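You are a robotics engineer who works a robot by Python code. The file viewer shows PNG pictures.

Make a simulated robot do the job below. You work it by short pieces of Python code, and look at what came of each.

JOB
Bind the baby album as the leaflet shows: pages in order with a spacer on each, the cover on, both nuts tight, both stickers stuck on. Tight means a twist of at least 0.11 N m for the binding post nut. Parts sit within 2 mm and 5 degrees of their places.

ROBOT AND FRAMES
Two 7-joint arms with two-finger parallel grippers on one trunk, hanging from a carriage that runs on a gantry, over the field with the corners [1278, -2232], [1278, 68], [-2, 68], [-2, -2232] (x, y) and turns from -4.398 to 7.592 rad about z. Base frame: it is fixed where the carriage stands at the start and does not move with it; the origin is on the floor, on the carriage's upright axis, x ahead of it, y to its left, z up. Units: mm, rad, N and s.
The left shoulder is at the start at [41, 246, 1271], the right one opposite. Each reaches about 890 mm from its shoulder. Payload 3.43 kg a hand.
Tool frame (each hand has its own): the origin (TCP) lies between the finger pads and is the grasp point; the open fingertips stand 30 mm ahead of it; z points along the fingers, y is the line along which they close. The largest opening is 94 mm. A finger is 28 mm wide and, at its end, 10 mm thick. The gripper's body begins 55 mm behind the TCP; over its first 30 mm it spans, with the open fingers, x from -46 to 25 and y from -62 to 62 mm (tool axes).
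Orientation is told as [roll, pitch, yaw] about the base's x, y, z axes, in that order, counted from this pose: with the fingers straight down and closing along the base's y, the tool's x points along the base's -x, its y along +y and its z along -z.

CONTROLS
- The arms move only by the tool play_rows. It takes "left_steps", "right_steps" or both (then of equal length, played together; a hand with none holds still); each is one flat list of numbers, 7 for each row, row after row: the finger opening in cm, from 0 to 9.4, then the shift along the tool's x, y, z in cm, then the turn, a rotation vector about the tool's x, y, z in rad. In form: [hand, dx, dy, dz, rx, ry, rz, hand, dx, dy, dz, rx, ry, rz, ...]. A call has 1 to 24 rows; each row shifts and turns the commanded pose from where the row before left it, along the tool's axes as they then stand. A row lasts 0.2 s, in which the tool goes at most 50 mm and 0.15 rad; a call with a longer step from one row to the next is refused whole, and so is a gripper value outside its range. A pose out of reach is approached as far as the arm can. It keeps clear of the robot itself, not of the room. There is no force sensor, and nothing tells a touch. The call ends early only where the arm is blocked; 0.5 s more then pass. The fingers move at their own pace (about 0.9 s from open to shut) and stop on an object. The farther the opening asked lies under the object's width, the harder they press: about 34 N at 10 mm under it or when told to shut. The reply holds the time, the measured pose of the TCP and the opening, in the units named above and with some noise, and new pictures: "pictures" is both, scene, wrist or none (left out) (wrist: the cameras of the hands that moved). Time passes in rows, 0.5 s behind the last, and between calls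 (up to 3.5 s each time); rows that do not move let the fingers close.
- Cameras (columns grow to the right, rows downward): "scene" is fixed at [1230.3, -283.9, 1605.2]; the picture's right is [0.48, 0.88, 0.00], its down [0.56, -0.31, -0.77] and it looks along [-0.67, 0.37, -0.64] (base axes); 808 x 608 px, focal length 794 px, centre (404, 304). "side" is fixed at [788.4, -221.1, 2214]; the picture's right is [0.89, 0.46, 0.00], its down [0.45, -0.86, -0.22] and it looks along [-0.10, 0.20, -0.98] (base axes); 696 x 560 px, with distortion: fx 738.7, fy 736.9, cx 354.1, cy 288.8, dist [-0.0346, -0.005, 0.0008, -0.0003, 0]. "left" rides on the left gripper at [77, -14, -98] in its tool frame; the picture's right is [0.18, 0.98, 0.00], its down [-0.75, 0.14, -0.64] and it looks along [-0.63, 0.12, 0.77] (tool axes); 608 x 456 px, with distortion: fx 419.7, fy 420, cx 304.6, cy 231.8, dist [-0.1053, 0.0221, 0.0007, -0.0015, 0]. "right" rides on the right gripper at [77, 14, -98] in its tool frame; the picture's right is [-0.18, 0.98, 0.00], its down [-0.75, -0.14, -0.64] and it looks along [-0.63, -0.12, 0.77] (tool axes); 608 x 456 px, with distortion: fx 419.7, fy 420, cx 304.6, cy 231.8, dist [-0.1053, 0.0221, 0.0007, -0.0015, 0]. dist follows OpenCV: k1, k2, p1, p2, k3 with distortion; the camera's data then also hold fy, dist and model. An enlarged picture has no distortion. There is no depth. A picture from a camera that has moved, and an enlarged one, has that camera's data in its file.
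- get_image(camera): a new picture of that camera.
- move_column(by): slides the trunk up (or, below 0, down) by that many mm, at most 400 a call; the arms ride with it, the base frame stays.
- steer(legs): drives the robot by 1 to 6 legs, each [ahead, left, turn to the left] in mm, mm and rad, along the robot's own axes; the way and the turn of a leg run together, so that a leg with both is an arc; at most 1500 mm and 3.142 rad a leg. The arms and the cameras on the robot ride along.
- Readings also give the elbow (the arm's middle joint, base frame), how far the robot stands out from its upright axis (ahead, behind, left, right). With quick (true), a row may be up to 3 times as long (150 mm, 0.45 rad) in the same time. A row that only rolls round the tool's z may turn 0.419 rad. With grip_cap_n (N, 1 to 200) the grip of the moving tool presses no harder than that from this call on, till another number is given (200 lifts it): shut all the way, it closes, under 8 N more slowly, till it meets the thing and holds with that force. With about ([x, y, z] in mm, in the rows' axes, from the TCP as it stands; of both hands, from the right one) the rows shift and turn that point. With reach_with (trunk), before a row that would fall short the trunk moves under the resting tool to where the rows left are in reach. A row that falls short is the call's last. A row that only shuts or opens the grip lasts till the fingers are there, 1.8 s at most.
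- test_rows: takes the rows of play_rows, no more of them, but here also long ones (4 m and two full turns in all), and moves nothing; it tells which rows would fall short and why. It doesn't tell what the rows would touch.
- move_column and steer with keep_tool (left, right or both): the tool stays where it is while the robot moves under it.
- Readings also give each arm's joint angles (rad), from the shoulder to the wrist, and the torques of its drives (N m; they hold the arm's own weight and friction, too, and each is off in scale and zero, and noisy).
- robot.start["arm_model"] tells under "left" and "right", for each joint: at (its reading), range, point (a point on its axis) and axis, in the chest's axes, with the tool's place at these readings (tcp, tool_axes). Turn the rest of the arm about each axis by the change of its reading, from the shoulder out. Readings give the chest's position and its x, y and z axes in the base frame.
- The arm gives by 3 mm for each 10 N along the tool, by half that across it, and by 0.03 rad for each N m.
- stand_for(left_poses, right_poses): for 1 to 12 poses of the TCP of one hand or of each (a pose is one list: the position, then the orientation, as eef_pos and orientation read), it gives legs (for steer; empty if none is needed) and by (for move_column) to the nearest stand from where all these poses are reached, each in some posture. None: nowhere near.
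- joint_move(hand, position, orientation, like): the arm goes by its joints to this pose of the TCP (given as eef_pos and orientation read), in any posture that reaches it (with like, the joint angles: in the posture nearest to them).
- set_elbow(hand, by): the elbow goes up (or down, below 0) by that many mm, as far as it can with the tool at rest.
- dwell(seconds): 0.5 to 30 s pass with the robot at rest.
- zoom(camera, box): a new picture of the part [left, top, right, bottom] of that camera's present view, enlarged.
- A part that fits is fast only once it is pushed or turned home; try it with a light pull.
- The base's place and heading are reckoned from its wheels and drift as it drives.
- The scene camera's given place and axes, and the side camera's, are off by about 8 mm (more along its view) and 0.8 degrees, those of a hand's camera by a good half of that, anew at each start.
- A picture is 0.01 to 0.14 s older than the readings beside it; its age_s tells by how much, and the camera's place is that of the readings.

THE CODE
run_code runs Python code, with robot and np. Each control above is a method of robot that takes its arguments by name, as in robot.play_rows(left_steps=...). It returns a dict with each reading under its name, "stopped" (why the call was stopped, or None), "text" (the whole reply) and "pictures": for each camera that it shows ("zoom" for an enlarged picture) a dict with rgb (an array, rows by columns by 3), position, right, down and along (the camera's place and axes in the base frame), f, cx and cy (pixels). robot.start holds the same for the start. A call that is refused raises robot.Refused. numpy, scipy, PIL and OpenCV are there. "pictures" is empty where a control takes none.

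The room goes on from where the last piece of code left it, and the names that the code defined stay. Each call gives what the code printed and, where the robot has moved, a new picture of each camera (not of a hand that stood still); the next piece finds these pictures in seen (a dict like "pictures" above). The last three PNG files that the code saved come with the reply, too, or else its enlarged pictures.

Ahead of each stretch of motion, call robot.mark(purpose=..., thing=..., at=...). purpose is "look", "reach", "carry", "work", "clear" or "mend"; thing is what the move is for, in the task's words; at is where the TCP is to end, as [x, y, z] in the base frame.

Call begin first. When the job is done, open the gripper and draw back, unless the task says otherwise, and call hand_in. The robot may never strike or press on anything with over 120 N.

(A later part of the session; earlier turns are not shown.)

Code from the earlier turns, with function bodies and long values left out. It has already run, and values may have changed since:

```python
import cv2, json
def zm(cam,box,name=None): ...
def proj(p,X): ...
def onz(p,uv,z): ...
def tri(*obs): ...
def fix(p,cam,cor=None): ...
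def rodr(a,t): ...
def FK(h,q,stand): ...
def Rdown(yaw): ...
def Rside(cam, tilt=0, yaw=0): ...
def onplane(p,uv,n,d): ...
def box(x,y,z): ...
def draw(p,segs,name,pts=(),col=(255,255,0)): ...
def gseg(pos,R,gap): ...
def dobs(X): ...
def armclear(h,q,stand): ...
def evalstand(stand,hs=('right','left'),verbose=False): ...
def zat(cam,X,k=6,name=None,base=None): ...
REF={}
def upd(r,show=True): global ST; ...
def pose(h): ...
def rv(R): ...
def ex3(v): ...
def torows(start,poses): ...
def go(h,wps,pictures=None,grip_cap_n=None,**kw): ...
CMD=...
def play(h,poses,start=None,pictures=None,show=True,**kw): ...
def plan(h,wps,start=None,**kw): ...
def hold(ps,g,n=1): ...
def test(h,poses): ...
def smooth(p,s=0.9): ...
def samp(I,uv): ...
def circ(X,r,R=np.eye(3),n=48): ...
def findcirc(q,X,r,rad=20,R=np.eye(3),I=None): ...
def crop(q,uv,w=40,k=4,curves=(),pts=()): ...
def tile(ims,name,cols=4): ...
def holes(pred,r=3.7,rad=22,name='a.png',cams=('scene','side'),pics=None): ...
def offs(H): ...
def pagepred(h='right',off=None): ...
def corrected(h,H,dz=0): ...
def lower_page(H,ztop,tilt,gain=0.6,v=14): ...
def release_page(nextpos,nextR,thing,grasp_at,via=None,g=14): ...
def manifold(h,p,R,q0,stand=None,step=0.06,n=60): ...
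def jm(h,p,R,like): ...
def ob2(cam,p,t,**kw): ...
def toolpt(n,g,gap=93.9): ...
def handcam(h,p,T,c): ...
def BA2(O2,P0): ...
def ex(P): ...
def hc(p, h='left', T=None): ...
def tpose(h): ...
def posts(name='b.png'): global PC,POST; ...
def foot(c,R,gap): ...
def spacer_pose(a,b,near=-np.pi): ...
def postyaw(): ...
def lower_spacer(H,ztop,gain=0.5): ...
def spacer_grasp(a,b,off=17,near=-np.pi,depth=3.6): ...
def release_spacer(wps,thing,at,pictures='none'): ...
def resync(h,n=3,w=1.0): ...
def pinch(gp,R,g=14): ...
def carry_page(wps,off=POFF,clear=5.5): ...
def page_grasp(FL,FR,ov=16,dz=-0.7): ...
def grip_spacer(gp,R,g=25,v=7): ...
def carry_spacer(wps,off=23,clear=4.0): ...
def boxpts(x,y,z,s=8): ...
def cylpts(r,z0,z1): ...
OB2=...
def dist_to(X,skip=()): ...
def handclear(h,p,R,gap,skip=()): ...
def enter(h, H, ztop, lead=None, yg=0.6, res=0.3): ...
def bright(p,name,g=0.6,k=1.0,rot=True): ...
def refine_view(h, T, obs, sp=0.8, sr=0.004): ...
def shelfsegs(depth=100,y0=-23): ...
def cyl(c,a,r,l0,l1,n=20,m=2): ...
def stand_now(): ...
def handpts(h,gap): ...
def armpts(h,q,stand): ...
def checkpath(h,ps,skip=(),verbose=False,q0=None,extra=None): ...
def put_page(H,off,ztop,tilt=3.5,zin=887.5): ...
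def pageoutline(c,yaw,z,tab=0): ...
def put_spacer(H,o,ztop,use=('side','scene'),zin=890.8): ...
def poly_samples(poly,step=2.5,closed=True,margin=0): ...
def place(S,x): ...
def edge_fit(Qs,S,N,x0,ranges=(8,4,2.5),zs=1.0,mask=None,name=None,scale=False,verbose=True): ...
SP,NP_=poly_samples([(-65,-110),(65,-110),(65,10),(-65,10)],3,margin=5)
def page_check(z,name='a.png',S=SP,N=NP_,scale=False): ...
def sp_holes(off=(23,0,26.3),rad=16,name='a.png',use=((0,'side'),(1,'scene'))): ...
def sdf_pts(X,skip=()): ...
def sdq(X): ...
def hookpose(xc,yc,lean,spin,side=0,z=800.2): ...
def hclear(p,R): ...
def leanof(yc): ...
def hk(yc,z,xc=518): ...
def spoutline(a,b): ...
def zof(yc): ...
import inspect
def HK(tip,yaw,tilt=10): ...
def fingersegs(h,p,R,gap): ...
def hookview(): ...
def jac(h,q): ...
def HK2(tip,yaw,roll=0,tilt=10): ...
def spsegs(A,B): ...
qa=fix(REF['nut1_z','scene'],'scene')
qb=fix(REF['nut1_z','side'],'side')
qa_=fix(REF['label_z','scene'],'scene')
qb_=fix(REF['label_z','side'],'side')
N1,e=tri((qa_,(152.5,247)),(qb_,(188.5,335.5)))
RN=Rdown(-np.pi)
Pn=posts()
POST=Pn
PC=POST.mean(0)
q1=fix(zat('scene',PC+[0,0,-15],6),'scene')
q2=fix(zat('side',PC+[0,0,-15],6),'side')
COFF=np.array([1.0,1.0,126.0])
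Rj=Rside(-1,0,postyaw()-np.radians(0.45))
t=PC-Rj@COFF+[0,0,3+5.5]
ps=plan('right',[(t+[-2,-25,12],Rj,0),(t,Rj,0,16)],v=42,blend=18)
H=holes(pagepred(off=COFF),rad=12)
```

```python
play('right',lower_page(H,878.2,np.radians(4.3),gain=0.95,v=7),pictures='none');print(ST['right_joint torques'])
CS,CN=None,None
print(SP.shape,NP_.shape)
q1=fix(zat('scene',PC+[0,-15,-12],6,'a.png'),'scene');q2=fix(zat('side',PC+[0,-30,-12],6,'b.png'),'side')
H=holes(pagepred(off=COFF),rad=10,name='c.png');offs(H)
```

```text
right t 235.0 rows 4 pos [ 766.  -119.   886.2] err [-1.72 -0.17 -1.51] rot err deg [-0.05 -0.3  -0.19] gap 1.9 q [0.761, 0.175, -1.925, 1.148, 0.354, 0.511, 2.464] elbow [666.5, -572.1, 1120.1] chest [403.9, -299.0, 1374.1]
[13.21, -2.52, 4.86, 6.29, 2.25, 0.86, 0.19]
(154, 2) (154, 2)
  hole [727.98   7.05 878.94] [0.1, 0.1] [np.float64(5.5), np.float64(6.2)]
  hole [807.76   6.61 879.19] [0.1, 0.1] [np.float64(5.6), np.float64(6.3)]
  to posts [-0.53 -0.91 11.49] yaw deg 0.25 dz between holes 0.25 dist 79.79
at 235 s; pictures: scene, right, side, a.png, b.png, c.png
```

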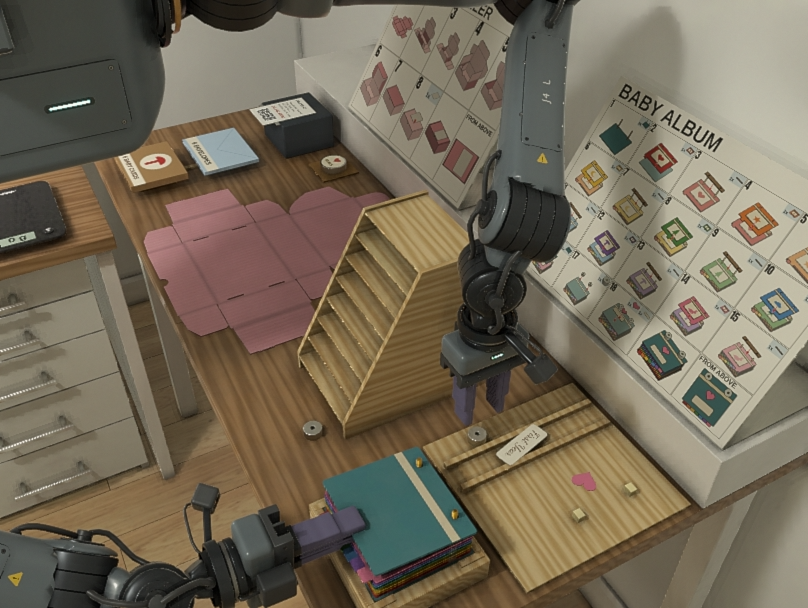

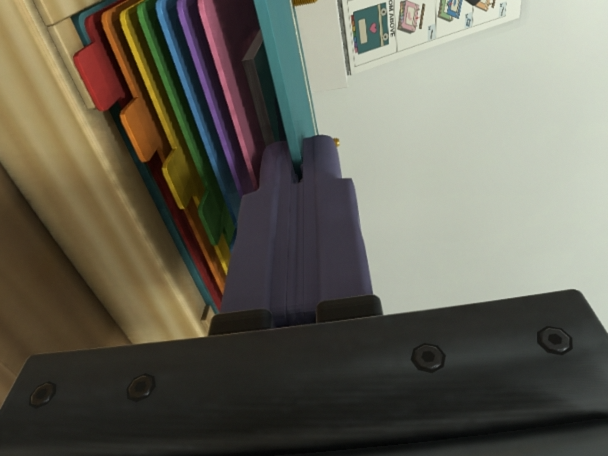

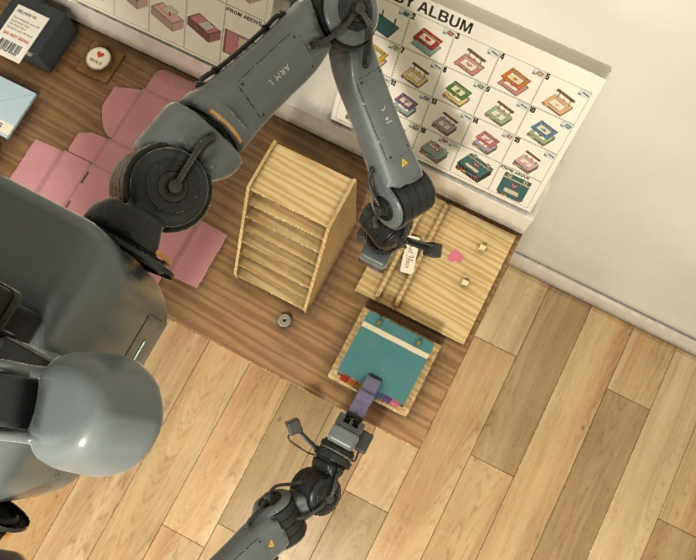

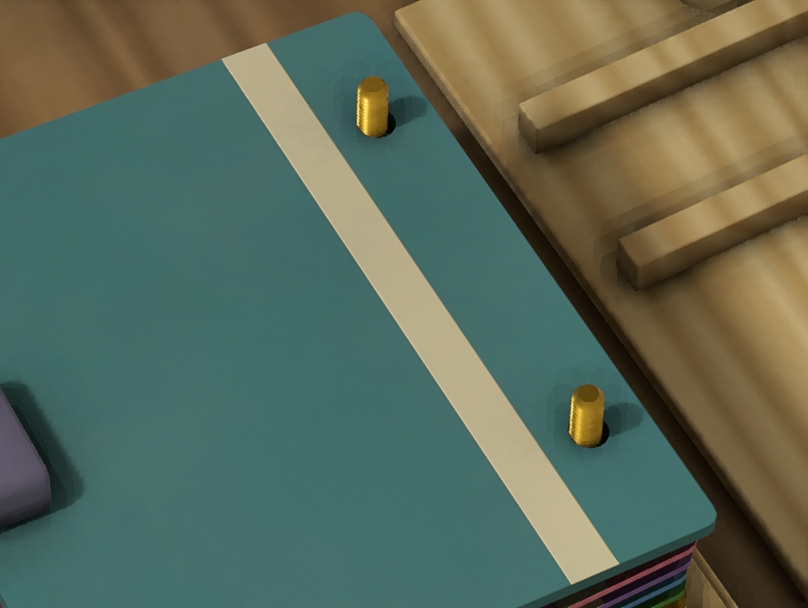

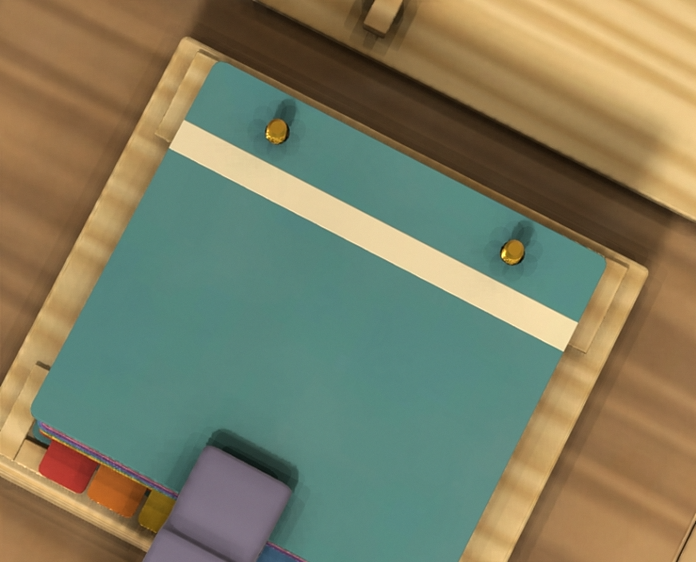

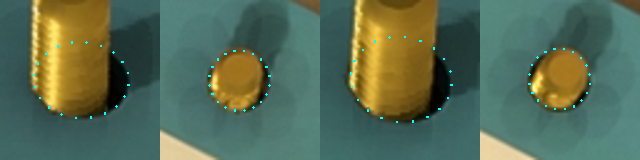

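```python
p,R=CMD['right']
ps=[(p+[-0.3,-0.5,-0.1],R,0),(p+[-0.5,-0.9,-0.4],R,0),(p+[-0.5,-0.9,-1.0],R,0)]
play('right',ps,pictures='none');print(ST['right_joint torques'])
Pn=posts(); POST=Pn; PC=POST.mean(0)
H=holes(pagepred(off=COFF),rad=10,name='c.png');offs(H)
q1=fix(zat('scene',PC+[0,-15,-12],6,'a.png'),'scene');q2=fix(zat('side',PC+[0,-30,-12],6),'side')
```

```text
right t 235.8 rows 3 pos [ 764.3 -120.2  886.7] err [-2.92 -0.47 -0.01] rot err deg [-0.05 -0.24 -0.19] gap 1.9 q [0.761, 0.176, -1.927, 1.152, 0.354, 0.511, 2.463] elbow [667.5, -576.7, 1122.4] chest [403.8, -298.9, 1374.1]
[13.16, -2.37, 5.05, 5.84, 2.37, 0.9, 0.2]
  post [727.66   6.1  890.72] [0.0, 0.0] moved [0.23 0.13 0.16]
  post [807.43   5.94 890.56] [0.0, 0.0] moved [0.19 0.06 0.03]
  hole [727.08   6.9  878.5 ] [0.3, 0.3] [np.float64(5.2), np.float64(6.1)]
  hole [807.08   6.41 878.89] [0.4, 0.4] [np.float64(5.5), np.float64(6.0)]
  to posts [ 0.47 -0.63 11.95] yaw deg 0.24 dz between holes 0.39 dist 80.0
at 236 s; pictures: scene, side, b.png, c.png, a.png
```

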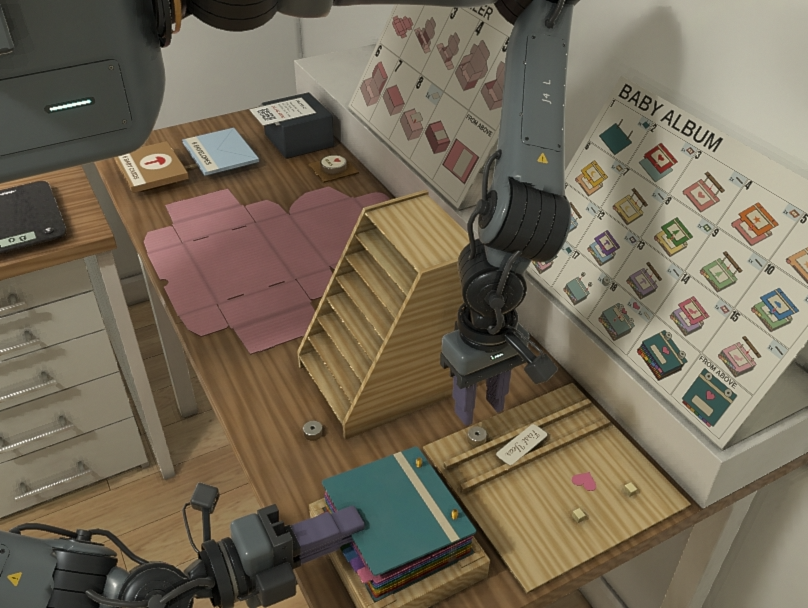

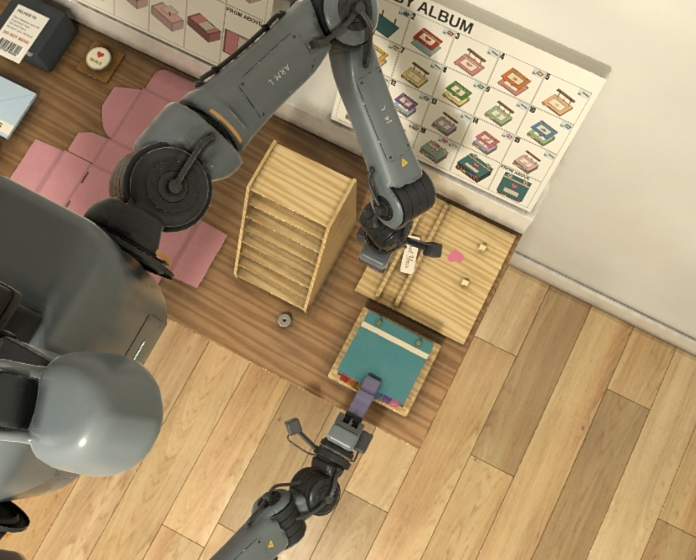

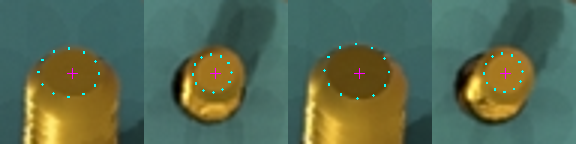

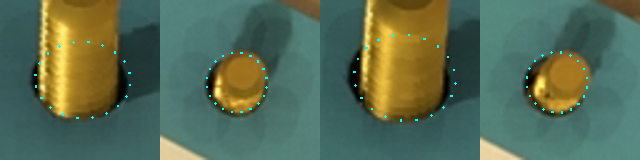

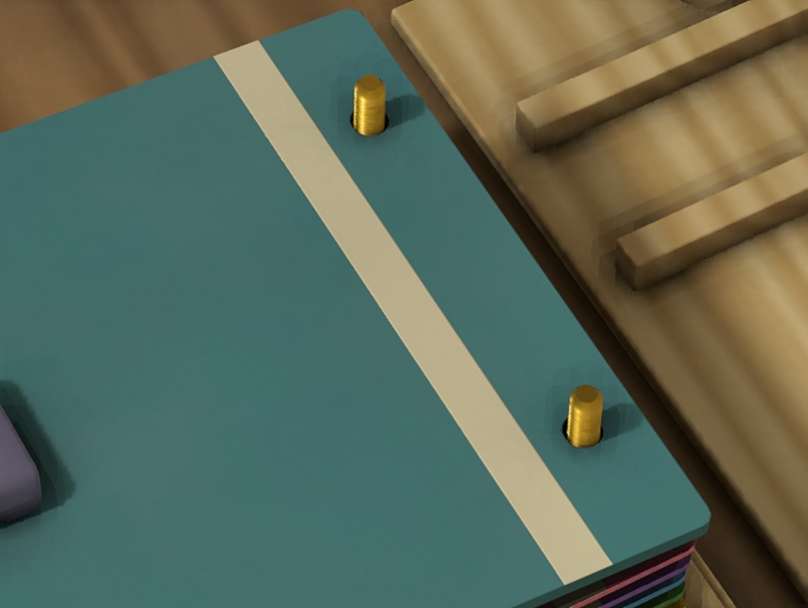

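```python
p,R=CMD['right']
robot.mark(purpose='clear',thing='cover',at=[767,-215,895])
u=np.array([0,0,1.0])
ps=[(p+u,R,5.5)]*3+[(p+u+[0,-4,0],R,5.5),(p+u+[0,-11,0],R,5.5),(p+u+[0,-21,0.3],R,5.5),(p+u+[0,-42,2],R,5.5),(p+u+[0,-72,5],R,5.5),(p+u+[0,-90,7],R,5.5),(p+u+[0,-95,8],R,5.5)]
play('right',ps,pictures='none')
Pn=posts(); POST=Pn; PC=POST.mean(0)
cpoly=[(-66.7,-112.4),(66.7,-112.4),(66.7,13.3),(-66.7,13.3)]
CS,CN=poly_samples(cpoly,margin=5)
xc=page_check(878.3,S=CS,N=CN,scale=False)
H=holes([np.r_[POST[0][:2],878.3],np.r_[POST[1][:2],878.3]],rad=8,name='c.png');offs(H)
```

```text
right t 238.3 rows 10 pos [ 765.5 -214.9  895.5] err [-1.72 -0.17 -0.21] rot err deg [-0.05 -0.3  -0.19] gap 5.8 q [0.81, 0.421, -1.962, 1.356, 0.377, 0.562, 2.44] elbow [666.5, -657.0, 1147.4] chest [403.7, -297.5, 1374.7]
  post [727.66   6.11 890.72] [0.0, 0.0] moved [ 0.  0. -0.]
  post [807.43   5.93 890.49] [0.0, 0.0] moved [-0.01 -0.01 -0.07]
  fit [767.14   5.56 878.36] yaw -0.21 scale [1.0, 1.0] n [119, 179] med res 0.41
  holes off [-0.4  -0.46] centre off [-0.48 -0.46] yaw off -0.09
  hole [727.13   6.32 877.74] [0.9, 0.9] [np.float64(5.4), np.float64(5.8)]
  hole [807.08   5.92 877.85] [0.8, 0.8] [np.float64(5.3), np.float64(5.8)]
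  to posts [ 0.44 -0.1  12.8 ] yaw deg 0.16 dz between holes 0.11 dist 79.94
at 238 s; pictures: scene, right, side, b.png, a.png, c.png
```

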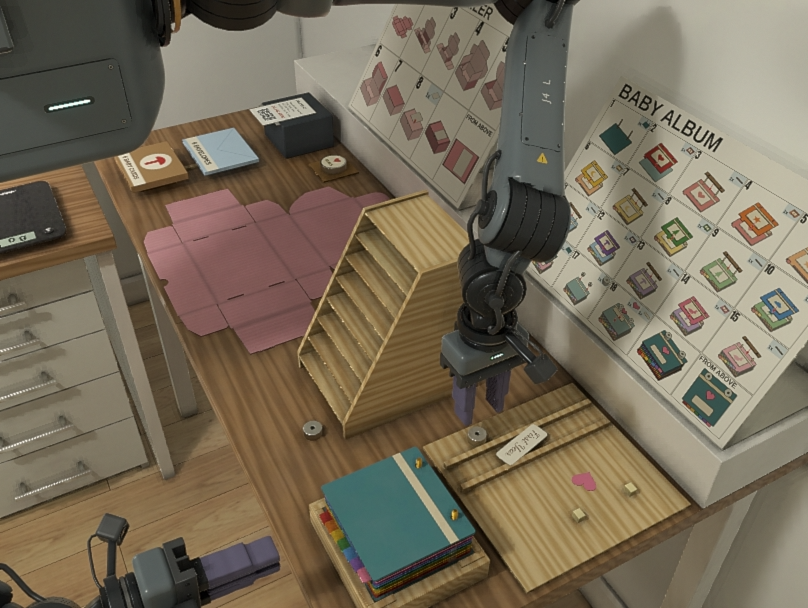

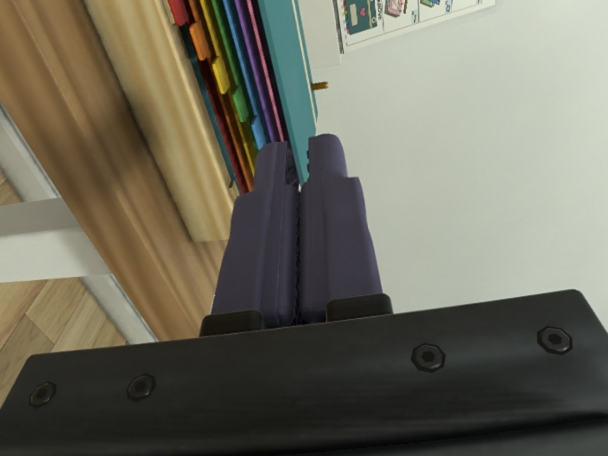

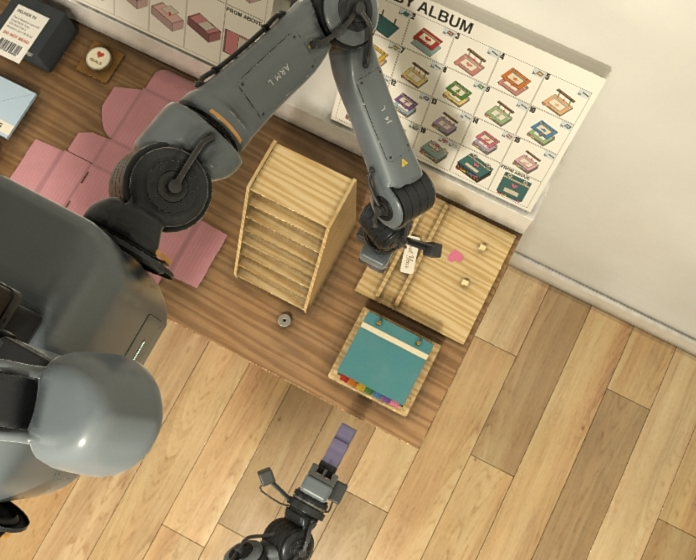

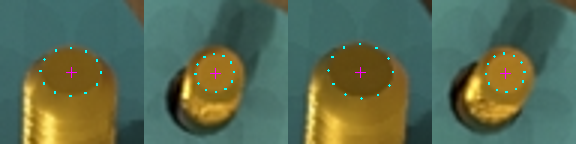

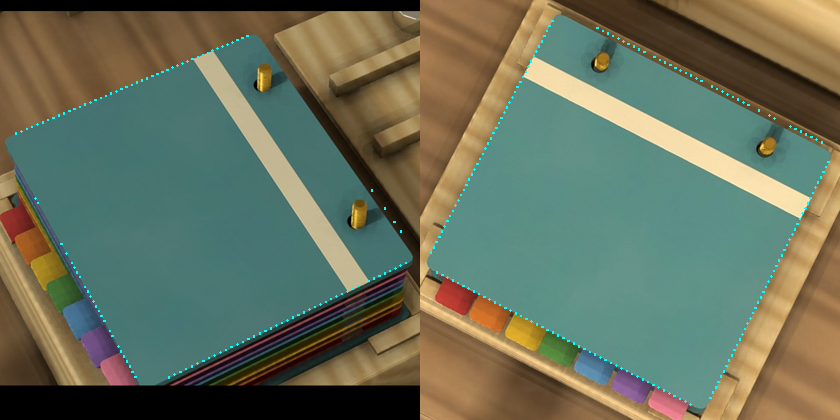

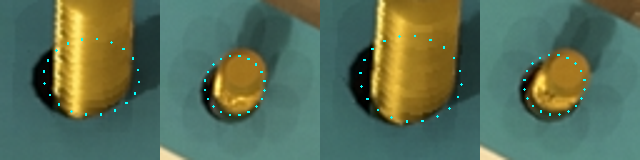

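```python
q1=fix(zat('scene',PC+[0,-15,-12],6,'a.png'),'scene');q2=fix(zat('side',PC+[0,-40,-12],6,'b.png'),'side')
spoly=[(-66.7,-19.8),(66.7,-19.8),(66.7,-9.9),(-66.7,-9.9)]
SS,SN=poly_samples(spoly,step=1.5,margin=1.5)
xs=edge_fit([q1,q2],SS,SN,[PC[0],PC[1]-1,878.3,0],ranges=(8,4,2),name='c.png',zs=3)
print(xs[:3]-PC)
```

```text
fit [767.13   4.88 878.43] yaw -0.21 scale [1.0, 1.0] n [184, 184] med res 0.26
[ -0.42  -1.14 -12.18]
at 238 s; pictures: a.png, b.png, c.png
```

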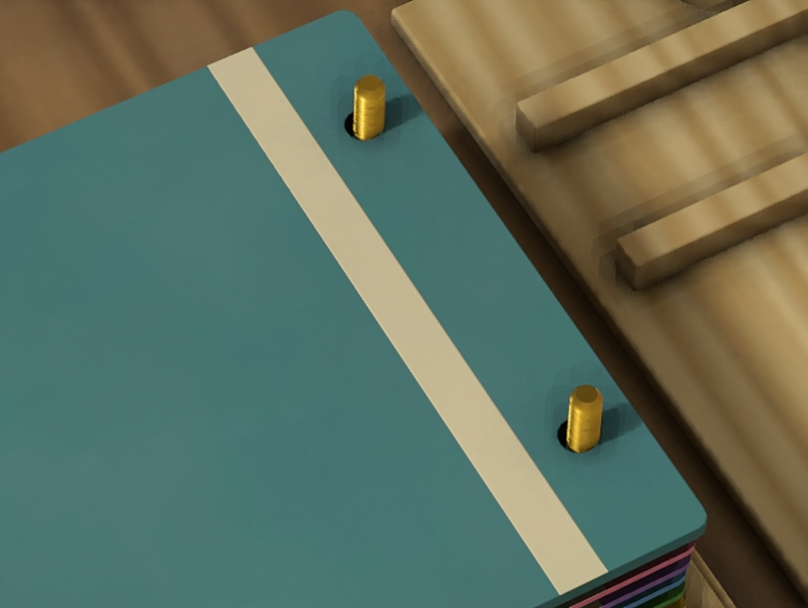

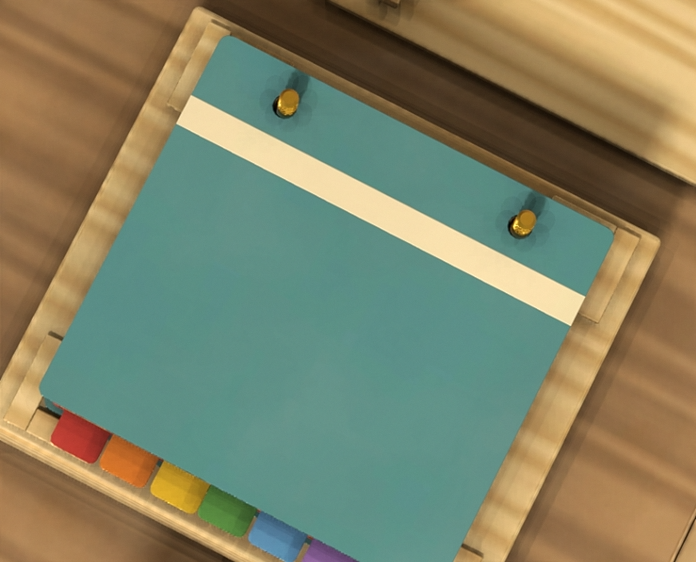

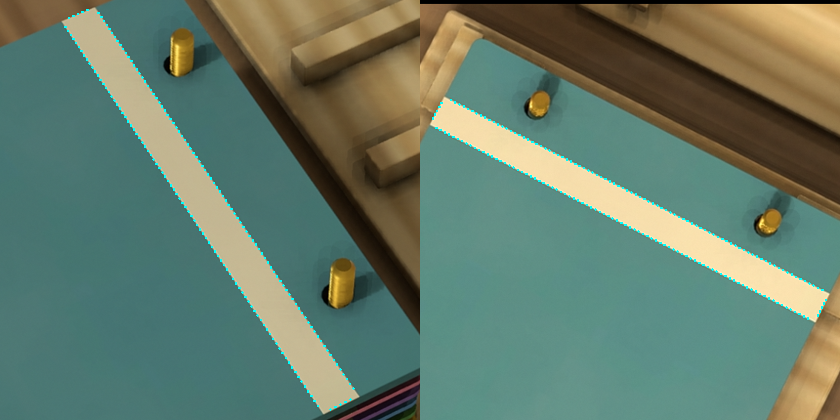

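```python
def ngon(R=13.0,n=12,ph=0): return [(R*np.cos(ph+2*np.pi*i/n),R*np.sin(ph+2*np.pi*i/n)) for i in range(n)]
def nutfit(Qs,X0,name='a.png',zs=1.0,Rn=13.0,scale=False,ranges=(6,3,2),mask=None):
    S,N=poly_samples(ngon(Rn),step=1.2,margin=0.6);best=None
    Is=[smooth(q,0.8) for q in Qs]
    for ph in np.radians([0,7.5,15,22.5]):
        x=edge_fit(Qs,S,N,np.r_[X0,ph],ranges=ranges,zs=zs,verbose=False,scale=scale,mask=mask);sc_=0
        for q,I in zip(Qs,Is):
            a=proj(q,place((S+0.2*N)*x[4:6],x));b=proj(q,place((S-0.2*N)*x[4:6],x));sc_+=np.minimum(np.linalg.norm(samp(I,a)-samp(I,b),axis=-1),60).mean()
        if best is None or sc_>best[0]: best=(sc_,x)
    return edge_fit(Qs,S,N,best[1][:4],ranges=(2,),zs=zs,name=name,scale=scale,mask=mask)
xn=nutfit([qa,qb],N1,scale=True,name='a.png')
T=tpose('left');qh=hc(zm('left',[260,60,396,162]),'left',T)
xh=nutfit([qh],N1,name='b.png',zs=0.1,ranges=(20,8,3));print('hand says',xh[:3]-xn[:3],'T',T[0],CMD['left'][0])
zm('scene',[545,255,680,357],'c.png')
```

```text
fit [676.16 123.51 816.38] yaw -7.31 scale [0.9671, 0.9688] n [41, 60] med res 0.16
  fit [676.36 124.07 816.29] yaw -7.64 scale [1.0, 1.0] n [29] med res 0.37
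hand says [ 0.19  0.56 -0.09] T [673.53 124.48 885.4 ] [674.86 123.96 885.  ]
at 238 s; pictures: a.png, b.png, c.png
```

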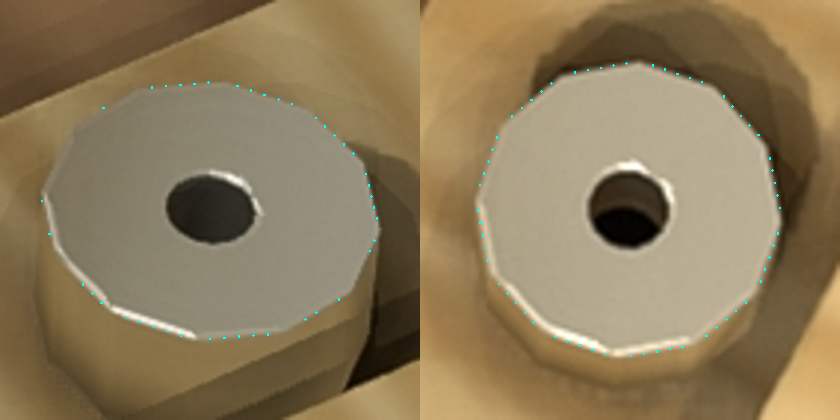

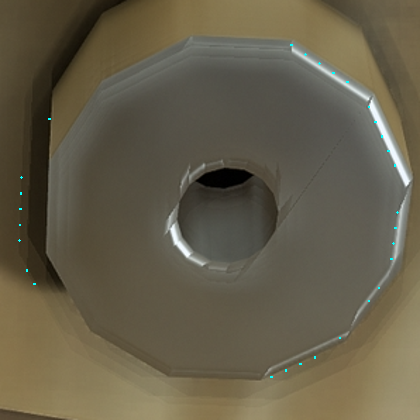

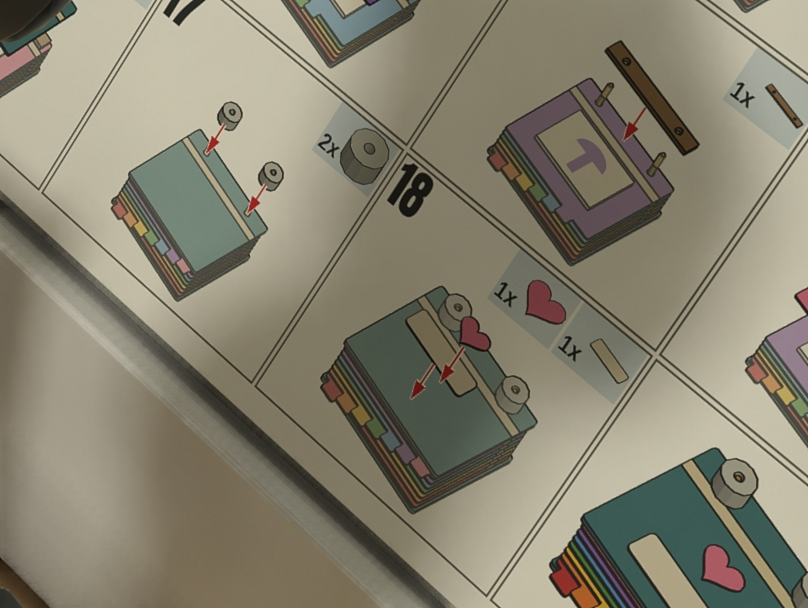

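```python
CUR='binding post nut'
Rn=Rdown(-np.pi+np.radians(2));gn=np.array([676.5,123.7,837.3])
robot.mark(purpose='reach',thing='binding post nut',at=[676,124,837])
ps=plan('left',[(gn+[0,0,16],Rn,36),(gn,Rn,36,8)],v=26,blend=5)
checkpath('left',ps,skip=['table'])
play('left',hold([(a,b,36) for a,b,g in ps],0),pictures='none',grip_cap_n=10)
print(ST['left_joint torques'])
zm('left',[230,50,430,200],'b.png');zat('scene',N1+[0,0,8],6,'a.png')
```

```text
margin 0.51 q end [ 0.91  1.33 -1.8   1.88 -0.76 -0.38 -1.13] {'tips': (3.3, 'tray', 5), 'fingers': (35.3, 'tray', 5), 'body': (38.5, 'wallR7', 0), 'flange': (45.6, 'wallR10', 0), 'camera': (119.3, 'album', 5), 'bracket': (119.5, 'wallR11', 0), 'j6': (37.9, 'wallR13', 2), 'j5': (72.2, 'wallR13', 5), 'fore': (70.4, 'wallR13', 5), 'elbow': (159.9, 'wall', 0)}
left t 241.0 rows 7 pos [675.1 121.5 837.9] err [-1.4 -2.2  0.6] rot err deg [ 0.28  0.24 -0.25] gap 24.1 q [0.937, 1.33, -1.831, 1.885, -0.75, -0.38, -1.127] elbow [532.0, 268.0, 1303.9] chest [402.7, -298.5, 1375.6]
[8.2, 6.12, 3.14, 2.74, 0.05, 0.15, 0.04]
at 241 s; pictures: scene, left, side, b.png, a.png
```

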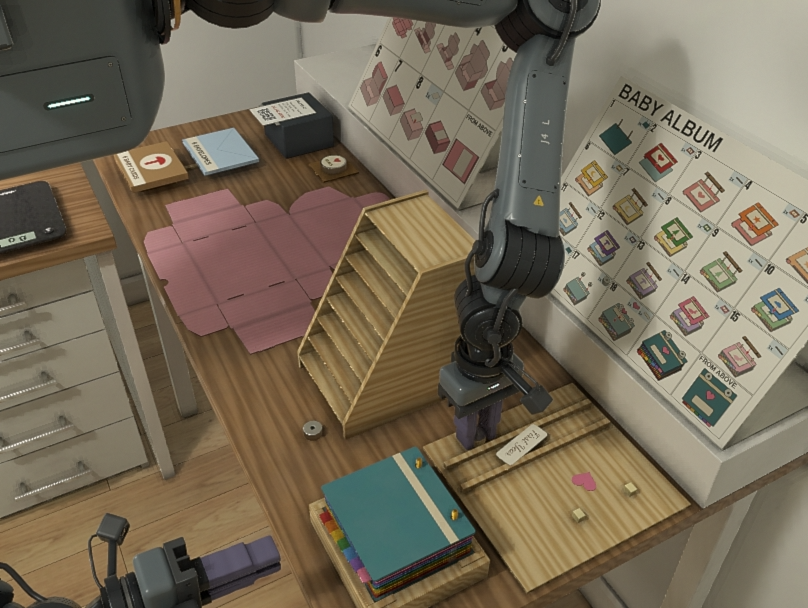

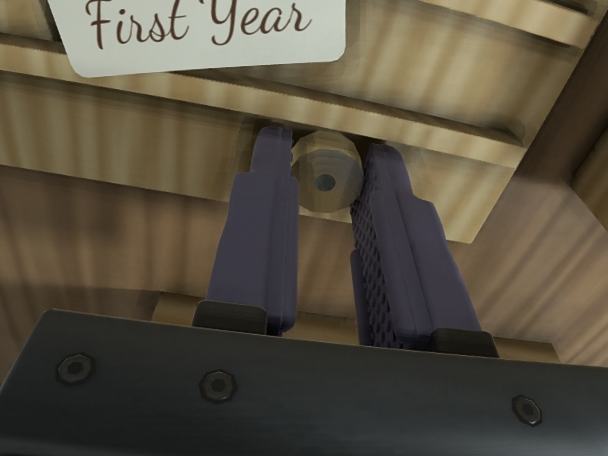

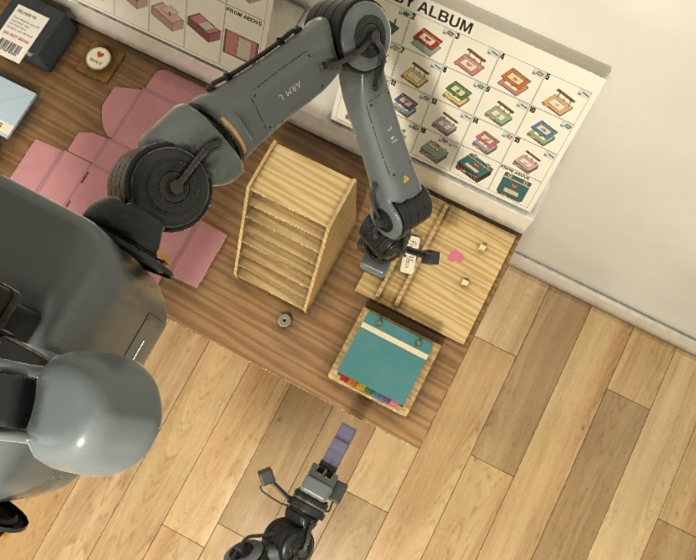

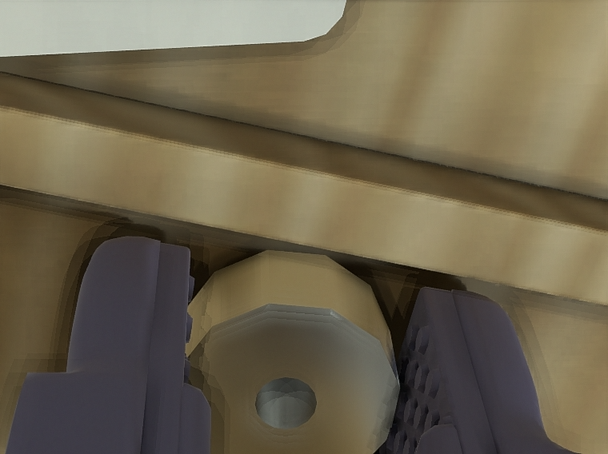

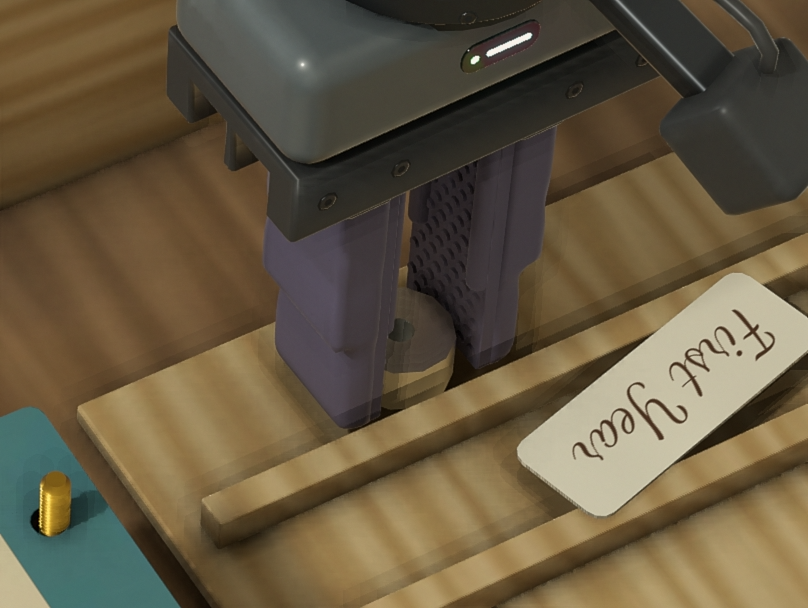

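```python
I0=(np.zeros(3),np.eye(3))
def nut_in_tool(ztop=21.3,name='b.png',guess=(0,0)):
    z=zm('left',[265,125,385,215]);q=hc(z,'left',I0)
    uv,s=findcirc(q,np.array([guess[0],guess[1],ztop]),3.3,30);X=onz(q,uv,ztop)
    segs=[];ring=[np.array([X[0]+a,X[1]+b,ztop]) for a,b in ngon(12.4,36)];segs=list(zip(ring,ring[1:]+ring[:1]))
    r2=[np.array([X[0]+a,X[1]+b,ztop]) for a,b in ngon(3.3,18)];segs+=list(zip(r2,r2[1:]+r2[:1]))
    r3=[np.array([X[0]+a,X[1]+b,ztop+12.4]) for a,b in ngon(12.4,36)];segs+=list(zip(r3,r3[1:]+r3[:1]))[-8:]+list(zip(r3,r3[1:]+r3[:1]))[:8]
    im=np.float32(z['rgb']);q2=dict(q);q2['rgb']=np.uint8(np.clip((im/255)**0.8*1.7,0,1)*255)
    draw(q2,segs,name);print('nut in tool',X,round(s,1));return X
NT=nut_in_tool()
p,R=CMD['left'];R0=Rdown(0.0)
def yawpath(p0,y0,pts,y1,n,lag=0.0):
    # smooth path through pts with yaw from y0 to y1
    base=plan('left',[(a,Rdown(y0),0)+tuple(b) for a,b in pts],start=(p0,Rdown(y0)),v=40,blend=12,n=n)
    out=[]
    for i,(a,_,g) in enumerate(base):
        u=np.clip(((i+1)/n-lag)/(1-lag-0.05),0,1);s=u*u*(3-2*u)*0.55+0.45*u
        out.append((a,Rdown(y0+(y1-y0)*s),g))
    return out
tN=np.r_[POST[1][:2],890.6+4+12.4+21.3]-R0@[NT[0],NT[1],0]
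y0=-np.pi+np.radians(2)
ps=yawpath(p,y0,[(p+[0,0,35],(18,)),(np.array([740,80,940.]),()),(tN+[-3,8,12],(22,)),(tN,(6,))],0.0,17,lag=0.2)
print([round(np.linalg.norm(rv(a[1].T@b[1])),2) for a,b in zip(ps[:-1],ps[1:])])
print(test('left',ps));checkpath('left',ps,skip=['table'],verbose=True);ps_n=ps
```

```text
nut in tool [ 1.43 -0.15 21.3 ] 3.1
[np.float64(0.0), np.float64(0.0), np.float64(0.08), np.float64(0.17), np.float64(0.22), np.float64(0.26), np.float64(0.28), np.float64(0.3), np.float64(0.31), np.float64(0.31), np.float64(0.3), np.float64(0.27), np.float64(0.24), np.float64(0.2), np.float64(0.15), np.float64(0.02)]
every row is in reach
0 [676. 124. 840.] [ 0.94  1.34 -1.83  1.89 -0.76 -0.37 -1.12] 0.0 ('tips', (6.0, 'tray'))
1 [676. 124. 848.] [ 0.96  1.35 -1.82  1.91 -0.78 -0.37 -1.12] 0.0 ('tips', (14.2, 'tray'))
2 [676. 124. 861.] [ 0.98  1.38 -1.81  1.94 -0.81 -0.37 -1.1 ] 0.0 ('tips', (27.2, 'tray'))
3 [681. 121. 877.] [ 1.    1.39 -1.78  1.98 -0.87 -0.37 -1.  ] 0.0 ('tips', (42.8, 'tray'))
4 [700. 108. 897.] [ 1.04  1.37 -1.74  2.   -0.96 -0.36 -0.76] 0.0 ('body', (60.3, 'wallR8'))
5 [719.  94. 918.] [ 1.09  1.34 -1.69  2.01 -1.06 -0.34 -0.47] 0.0 ('tips', (61.4, 'album'))
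6 [738.  81. 937.] [ 1.12  1.3  -1.65  2.02 -1.15 -0.32 -0.15] 0.0 ('tips', (53.5, 'album'))
7 [751.  69. 940.] [ 1.13  1.25 -1.63  2.   -1.18 -0.32  0.17] 0.0 ('tips', (45.3, 'album'))
8 [763.  57. 940.] [ 1.13  1.2  -1.61  1.97 -1.21 -0.32  0.5 ] 0.0 ('tips', (38.0, 'album'))
9 [775.  45. 940.] [ 1.12  1.15 -1.58  1.95 -1.23 -0.32  0.83] 0.0 ('tips', (32.5, 'album'))
10 [787.  33. 940.] [ 1.12  1.1  -1.56  1.91 -1.26 -0.32  1.16] 0.0 ('tips', (30.2, 'album'))
11 [799.  21. 940.] [ 1.11  1.05 -1.53  1.88 -1.28 -0.32  1.47] 0.0 ('tips', (30.3, 'album'))
12 [806.  13. 939.] [ 1.1   1.02 -1.51  1.85 -1.3  -0.33  1.75] 0.0 ('tips', (28.6, 'album'))
13 [807.  10. 935.] [ 1.08  1.01 -1.49  1.84 -1.3  -0.34  1.98] 0.0 ('tips', (24.8, 'album'))
14 [808.   8. 931.] [ 1.06  1.   -1.48  1.83 -1.3  -0.35  2.18] 0.0 ('tips', (21.2, 'album'))
15 [809.   7. 929.] [ 1.05  0.99 -1.47  1.82 -1.3  -0.35  2.33] 0.0 ('tips', (19.0, 'album'))
16 [809.   6. 928.] [ 1.05  0.99 -1.47  1.82 -1.3  -0.35  2.34] 0.0 ('tips', (18.3, 'album'))
margin 0.16 q end [ 1.05  0.99 -1.47  1.82 -1.3  -0.35  2.34] {'tips': (6.0, 'tray', 0), 'fingers': (38.0, 'tray', 0), 'body': (39.4, 'wallR4', 0), 'flange': (47.0, 'wallR7', 0), 'camera': (115.5, 'wallR13', 12), 'bracket': (120.5, 'wallR8', 0), 'j6': (37.9, 'wallR13', 1), 'j5': (73.9, 'wallR13', 0), 'fore': (71.5, 'wallR13', 0), 'elbow': (162.6, 'wall', 3)}
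at 241 s; pictures: scene, side, b.png
```

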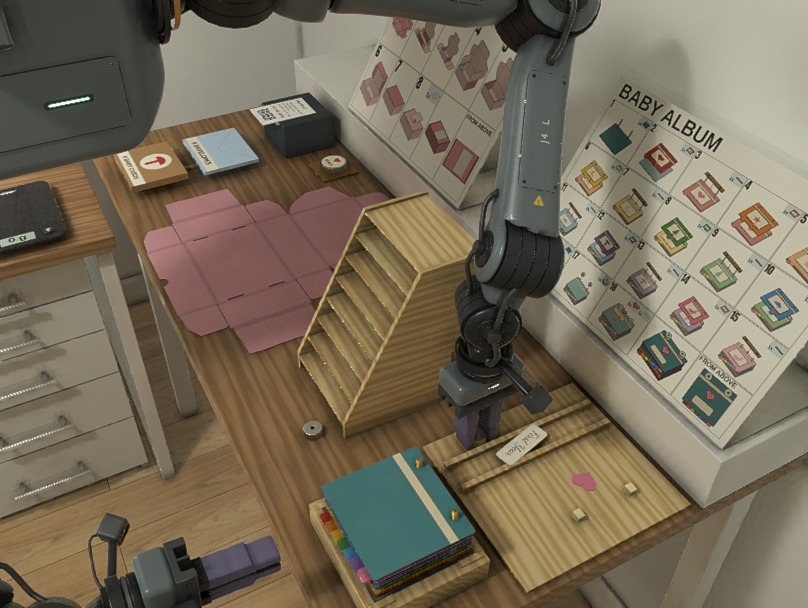

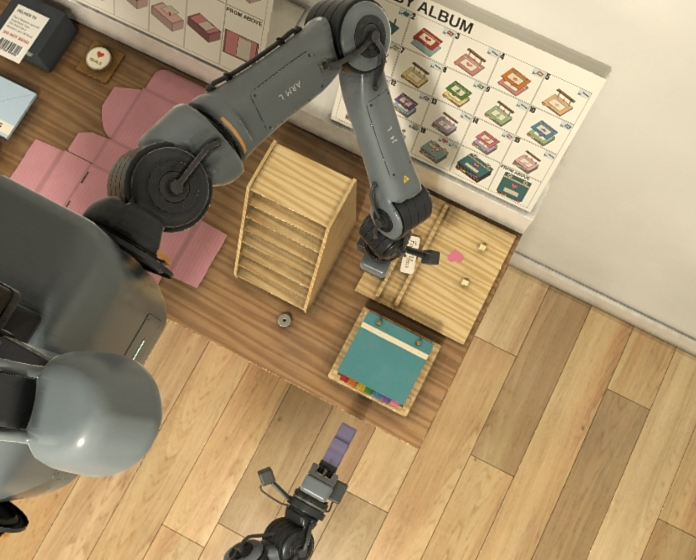

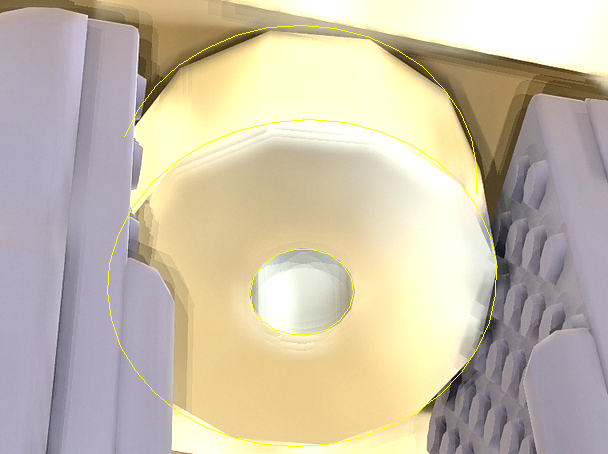

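```python
robot.mark(purpose='carry',thing='binding post nut',at=[809,6,913])
play('left',ps_n,pictures='none',quick=True);print(ST['left_joint torques'])
NT2=nut_in_tool(name='b.png')
def hand_on_cover(name='c.png',xcov=None):
    # where the hand really is, from the cover's strip in the hand camera
    xcov=xs if xcov is None else xcov
    T=tpose('left');r=robot.get_image(camera='left')['pictures']['left'];q=hc(r,'left',T)
    return q,T
qh,T=hand_on_cover()
W=place(np.array(spoly),xs);Wc=place(np.array(cpoly),xs)
draw(qh,list(zip(W,np.roll(W,1,0)))+list(zip(Wc,np.roll(Wc,1,0))),'c.png',list(POST))
q1=fix(zat('scene',POST[1]+[0,0,8],6),'scene')
cN=T[0]+T[1]@NT2
def ringsegs(c,r,n=24): 
    P_=[c+np.array([a,b,0]) for a,b in ngon(r,n)];return list(zip(P_,P_[1:]+P_[:1]))
draw(q1,ringsegs(cN,12.4)+ringsegs(cN-[0,0,12.4],12.4)+ringsegs(cN,3.3),'a.png',[POST[1]]);print(cN,cN-POST[1])
```

```text
left t 244.9 rows 17 pos [807.2   4.4 928.7] err [-1.65 -1.68  0.4 ] rot err deg [ 0.    0.17 -0.46] gap 23.8 q [1.061, 0.995, -1.485, 1.834, -1.302, -0.351, 2.347] elbow [630.4, 215.2, 1274.4] chest [404.2, -299.0, 1373.8]
[14.17, 2.74, 5.6, 2.49, 0.02, 0.22, 0.12]
nut in tool [ 1.48 -0.18 21.3 ] 4.3
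[806.48   5.07 907.2 ] [-0.94 -0.86 16.72]
at 245 s; pictures: scene, left, side, b.png, c.png, a.png
```

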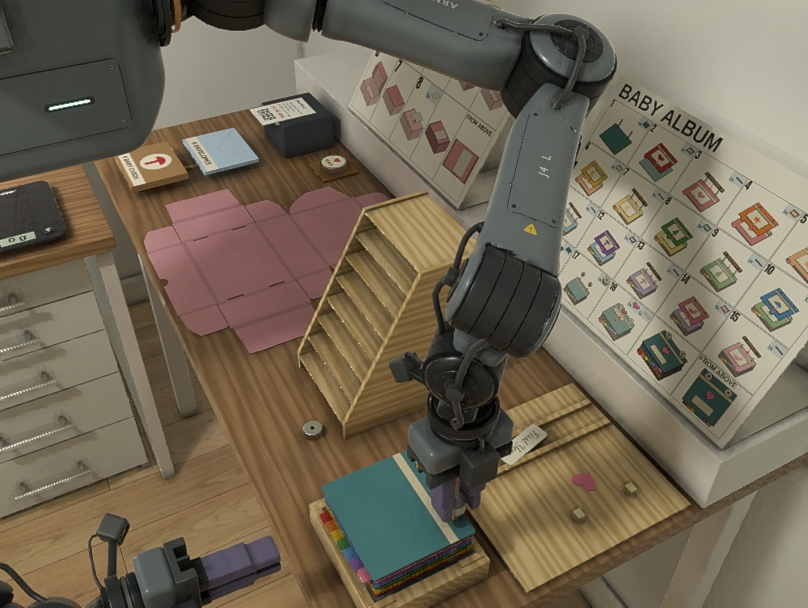

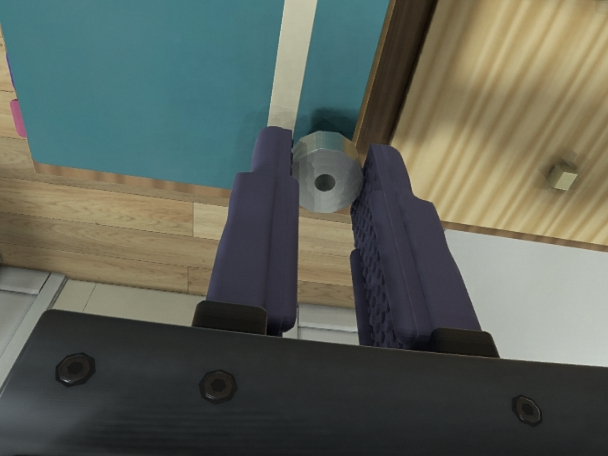

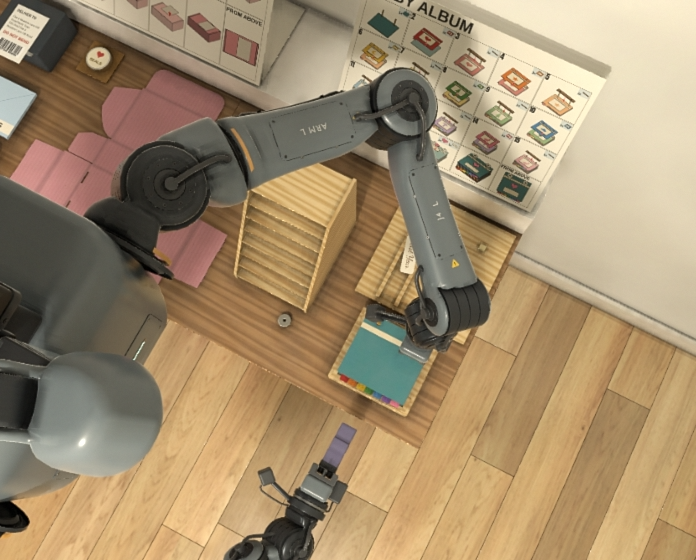

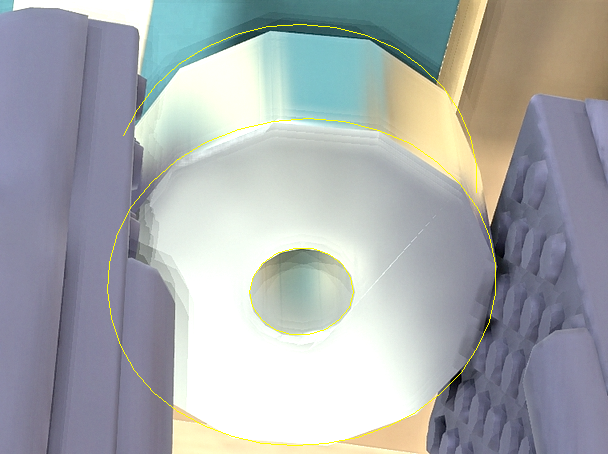

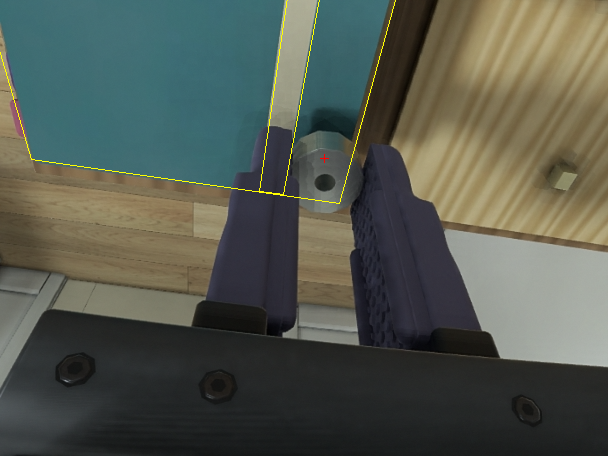

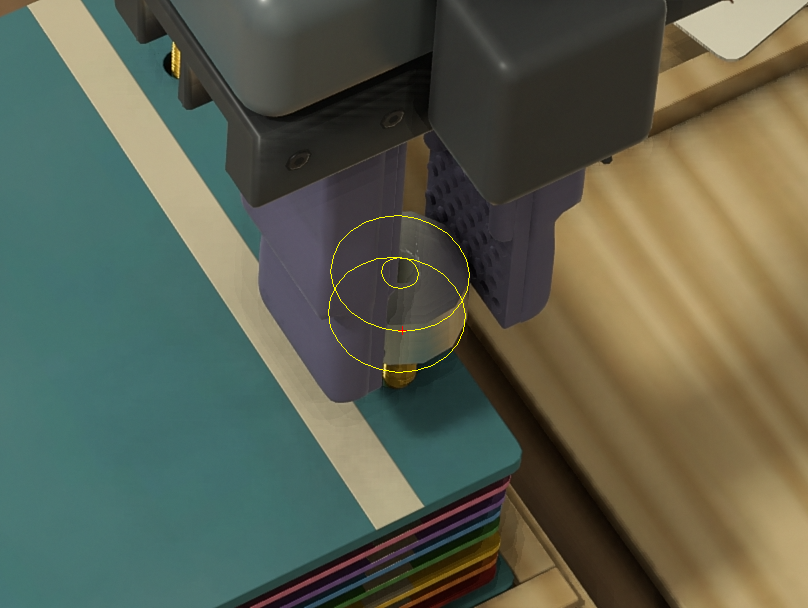

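```python
cpoly=[(-66.7,-112.4),(66.7,-112.4),(66.7,12.4),(-66.7,12.4)]
CS,CN=poly_samples(cpoly,step=1.5,margin=5)
S_all=np.r_[CS,SS];N_all=np.r_[CN,SN]
def fingermask(q):
    im=np.float32(q['rgb']);return im
def hand_offset(name='c.png',nut=True,extra=None):
    T=tpose('left');q=hc(robot.get_image(camera='left')['pictures']['left'],'left',T);g=ST['left_finger_gap']
    M=np.zeros(q['rgb'].shape[:2],np.uint8)
    for sg in (1,-1):
        pts=np.array([[x,sg*y,z] for x in(-16,16) for y in (g/2-2,g/2+17) for z in(-55,-2)]+[[x,sg*y,32] for x in(-16,16) for y in (g/2-2,g/2+12)],float)
        cv2.fillConvexPoly(M,cv2.convexHull(np.int32(proj(q,T[0]+pts@T[1].T))),1)
    M[300:]=1
    blobs=([T[0]+T[1]@NT2] if nut else [])+(extra or [])
    for c in blobs:
        pts=np.array([c+[a,b,z] for a,b in ngon(14.5) for z in(1,-13.5)]);cv2.fillConvexPoly(M,cv2.convexHull(np.int32(proj(q,pts))),1)
    def mask(k,S,N):
        u=np.int32(proj(q,place(S,xs)));u[:,0]=u[:,0].clip(0,607);u[:,1]=u[:,1].clip(0,455)
        W=place(S,xs);vis=((W-q['position'])@q['along']>30)
        n3=np.c_[N,np.zeros(len(N))];side=((q['position']-W)*n3).sum(1)>0;side[len(CS):]=False
        return (M[u[:,1],u[:,0]]==0)&vis&~side
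    x=edge_fit([q],S_all,N_all,xs[:4],ranges=(7,3,2),zs=2.0,mask=mask,verbose=True)
    W=place(S_all,x)[mask(0,S_all,N_all)];draw(q,[(a,a+[0.1,0,0]) for a in W],name)
    # true = cover_true o cover_fit^-1 o T
    Rz=rodr([0,0,1],xs[3]-x[3]);Tt=(xs[:3]+Rz@(T[0]-x[:3]),Rz@T[1]);print('hand true-T',Tt[0]-T[0],'yaw',round(np.degrees(xs[3]-x[3]),2),'true-CMD',Tt[0]-CMD['left'][0]);return Tt
Tt=hand_offset()
cN=Tt[0]+Tt[1]@NT2;print(cN,cN-POST[1])
im=np.float32(q1['rgb']);q1b=dict(q1);q1b['rgb']=np.uint8(np.clip((im/255)**0.7*1.6,0,1)*255)
def pts_of(c,r,n=48): return np.array([c+[a,b,0] for a,b in ngon(r,n)])
tile([crop(q1b,proj(q1,cN-[0,0,5]),100,3.5,[proj(q1,pts_of(cN,12.4)),proj(q1,pts_of(cN-[0,0,12.4],12.4)),proj(q1,pts_of(cN,3.3,16))])],'a.png')
```

```text
fit [769.34   4.13 876.63] yaw -0.2 scale [1.0, 1.0] n [156] med res 0.24
hand true-T [-2.21  0.74  1.79] yaw -0.01 true-CMD [-3.04 -0.1   1.99]
[804.27   5.81 909.  ] [-3.16 -0.12 18.51]
at 245 s; pictures: c.png, a.png
```

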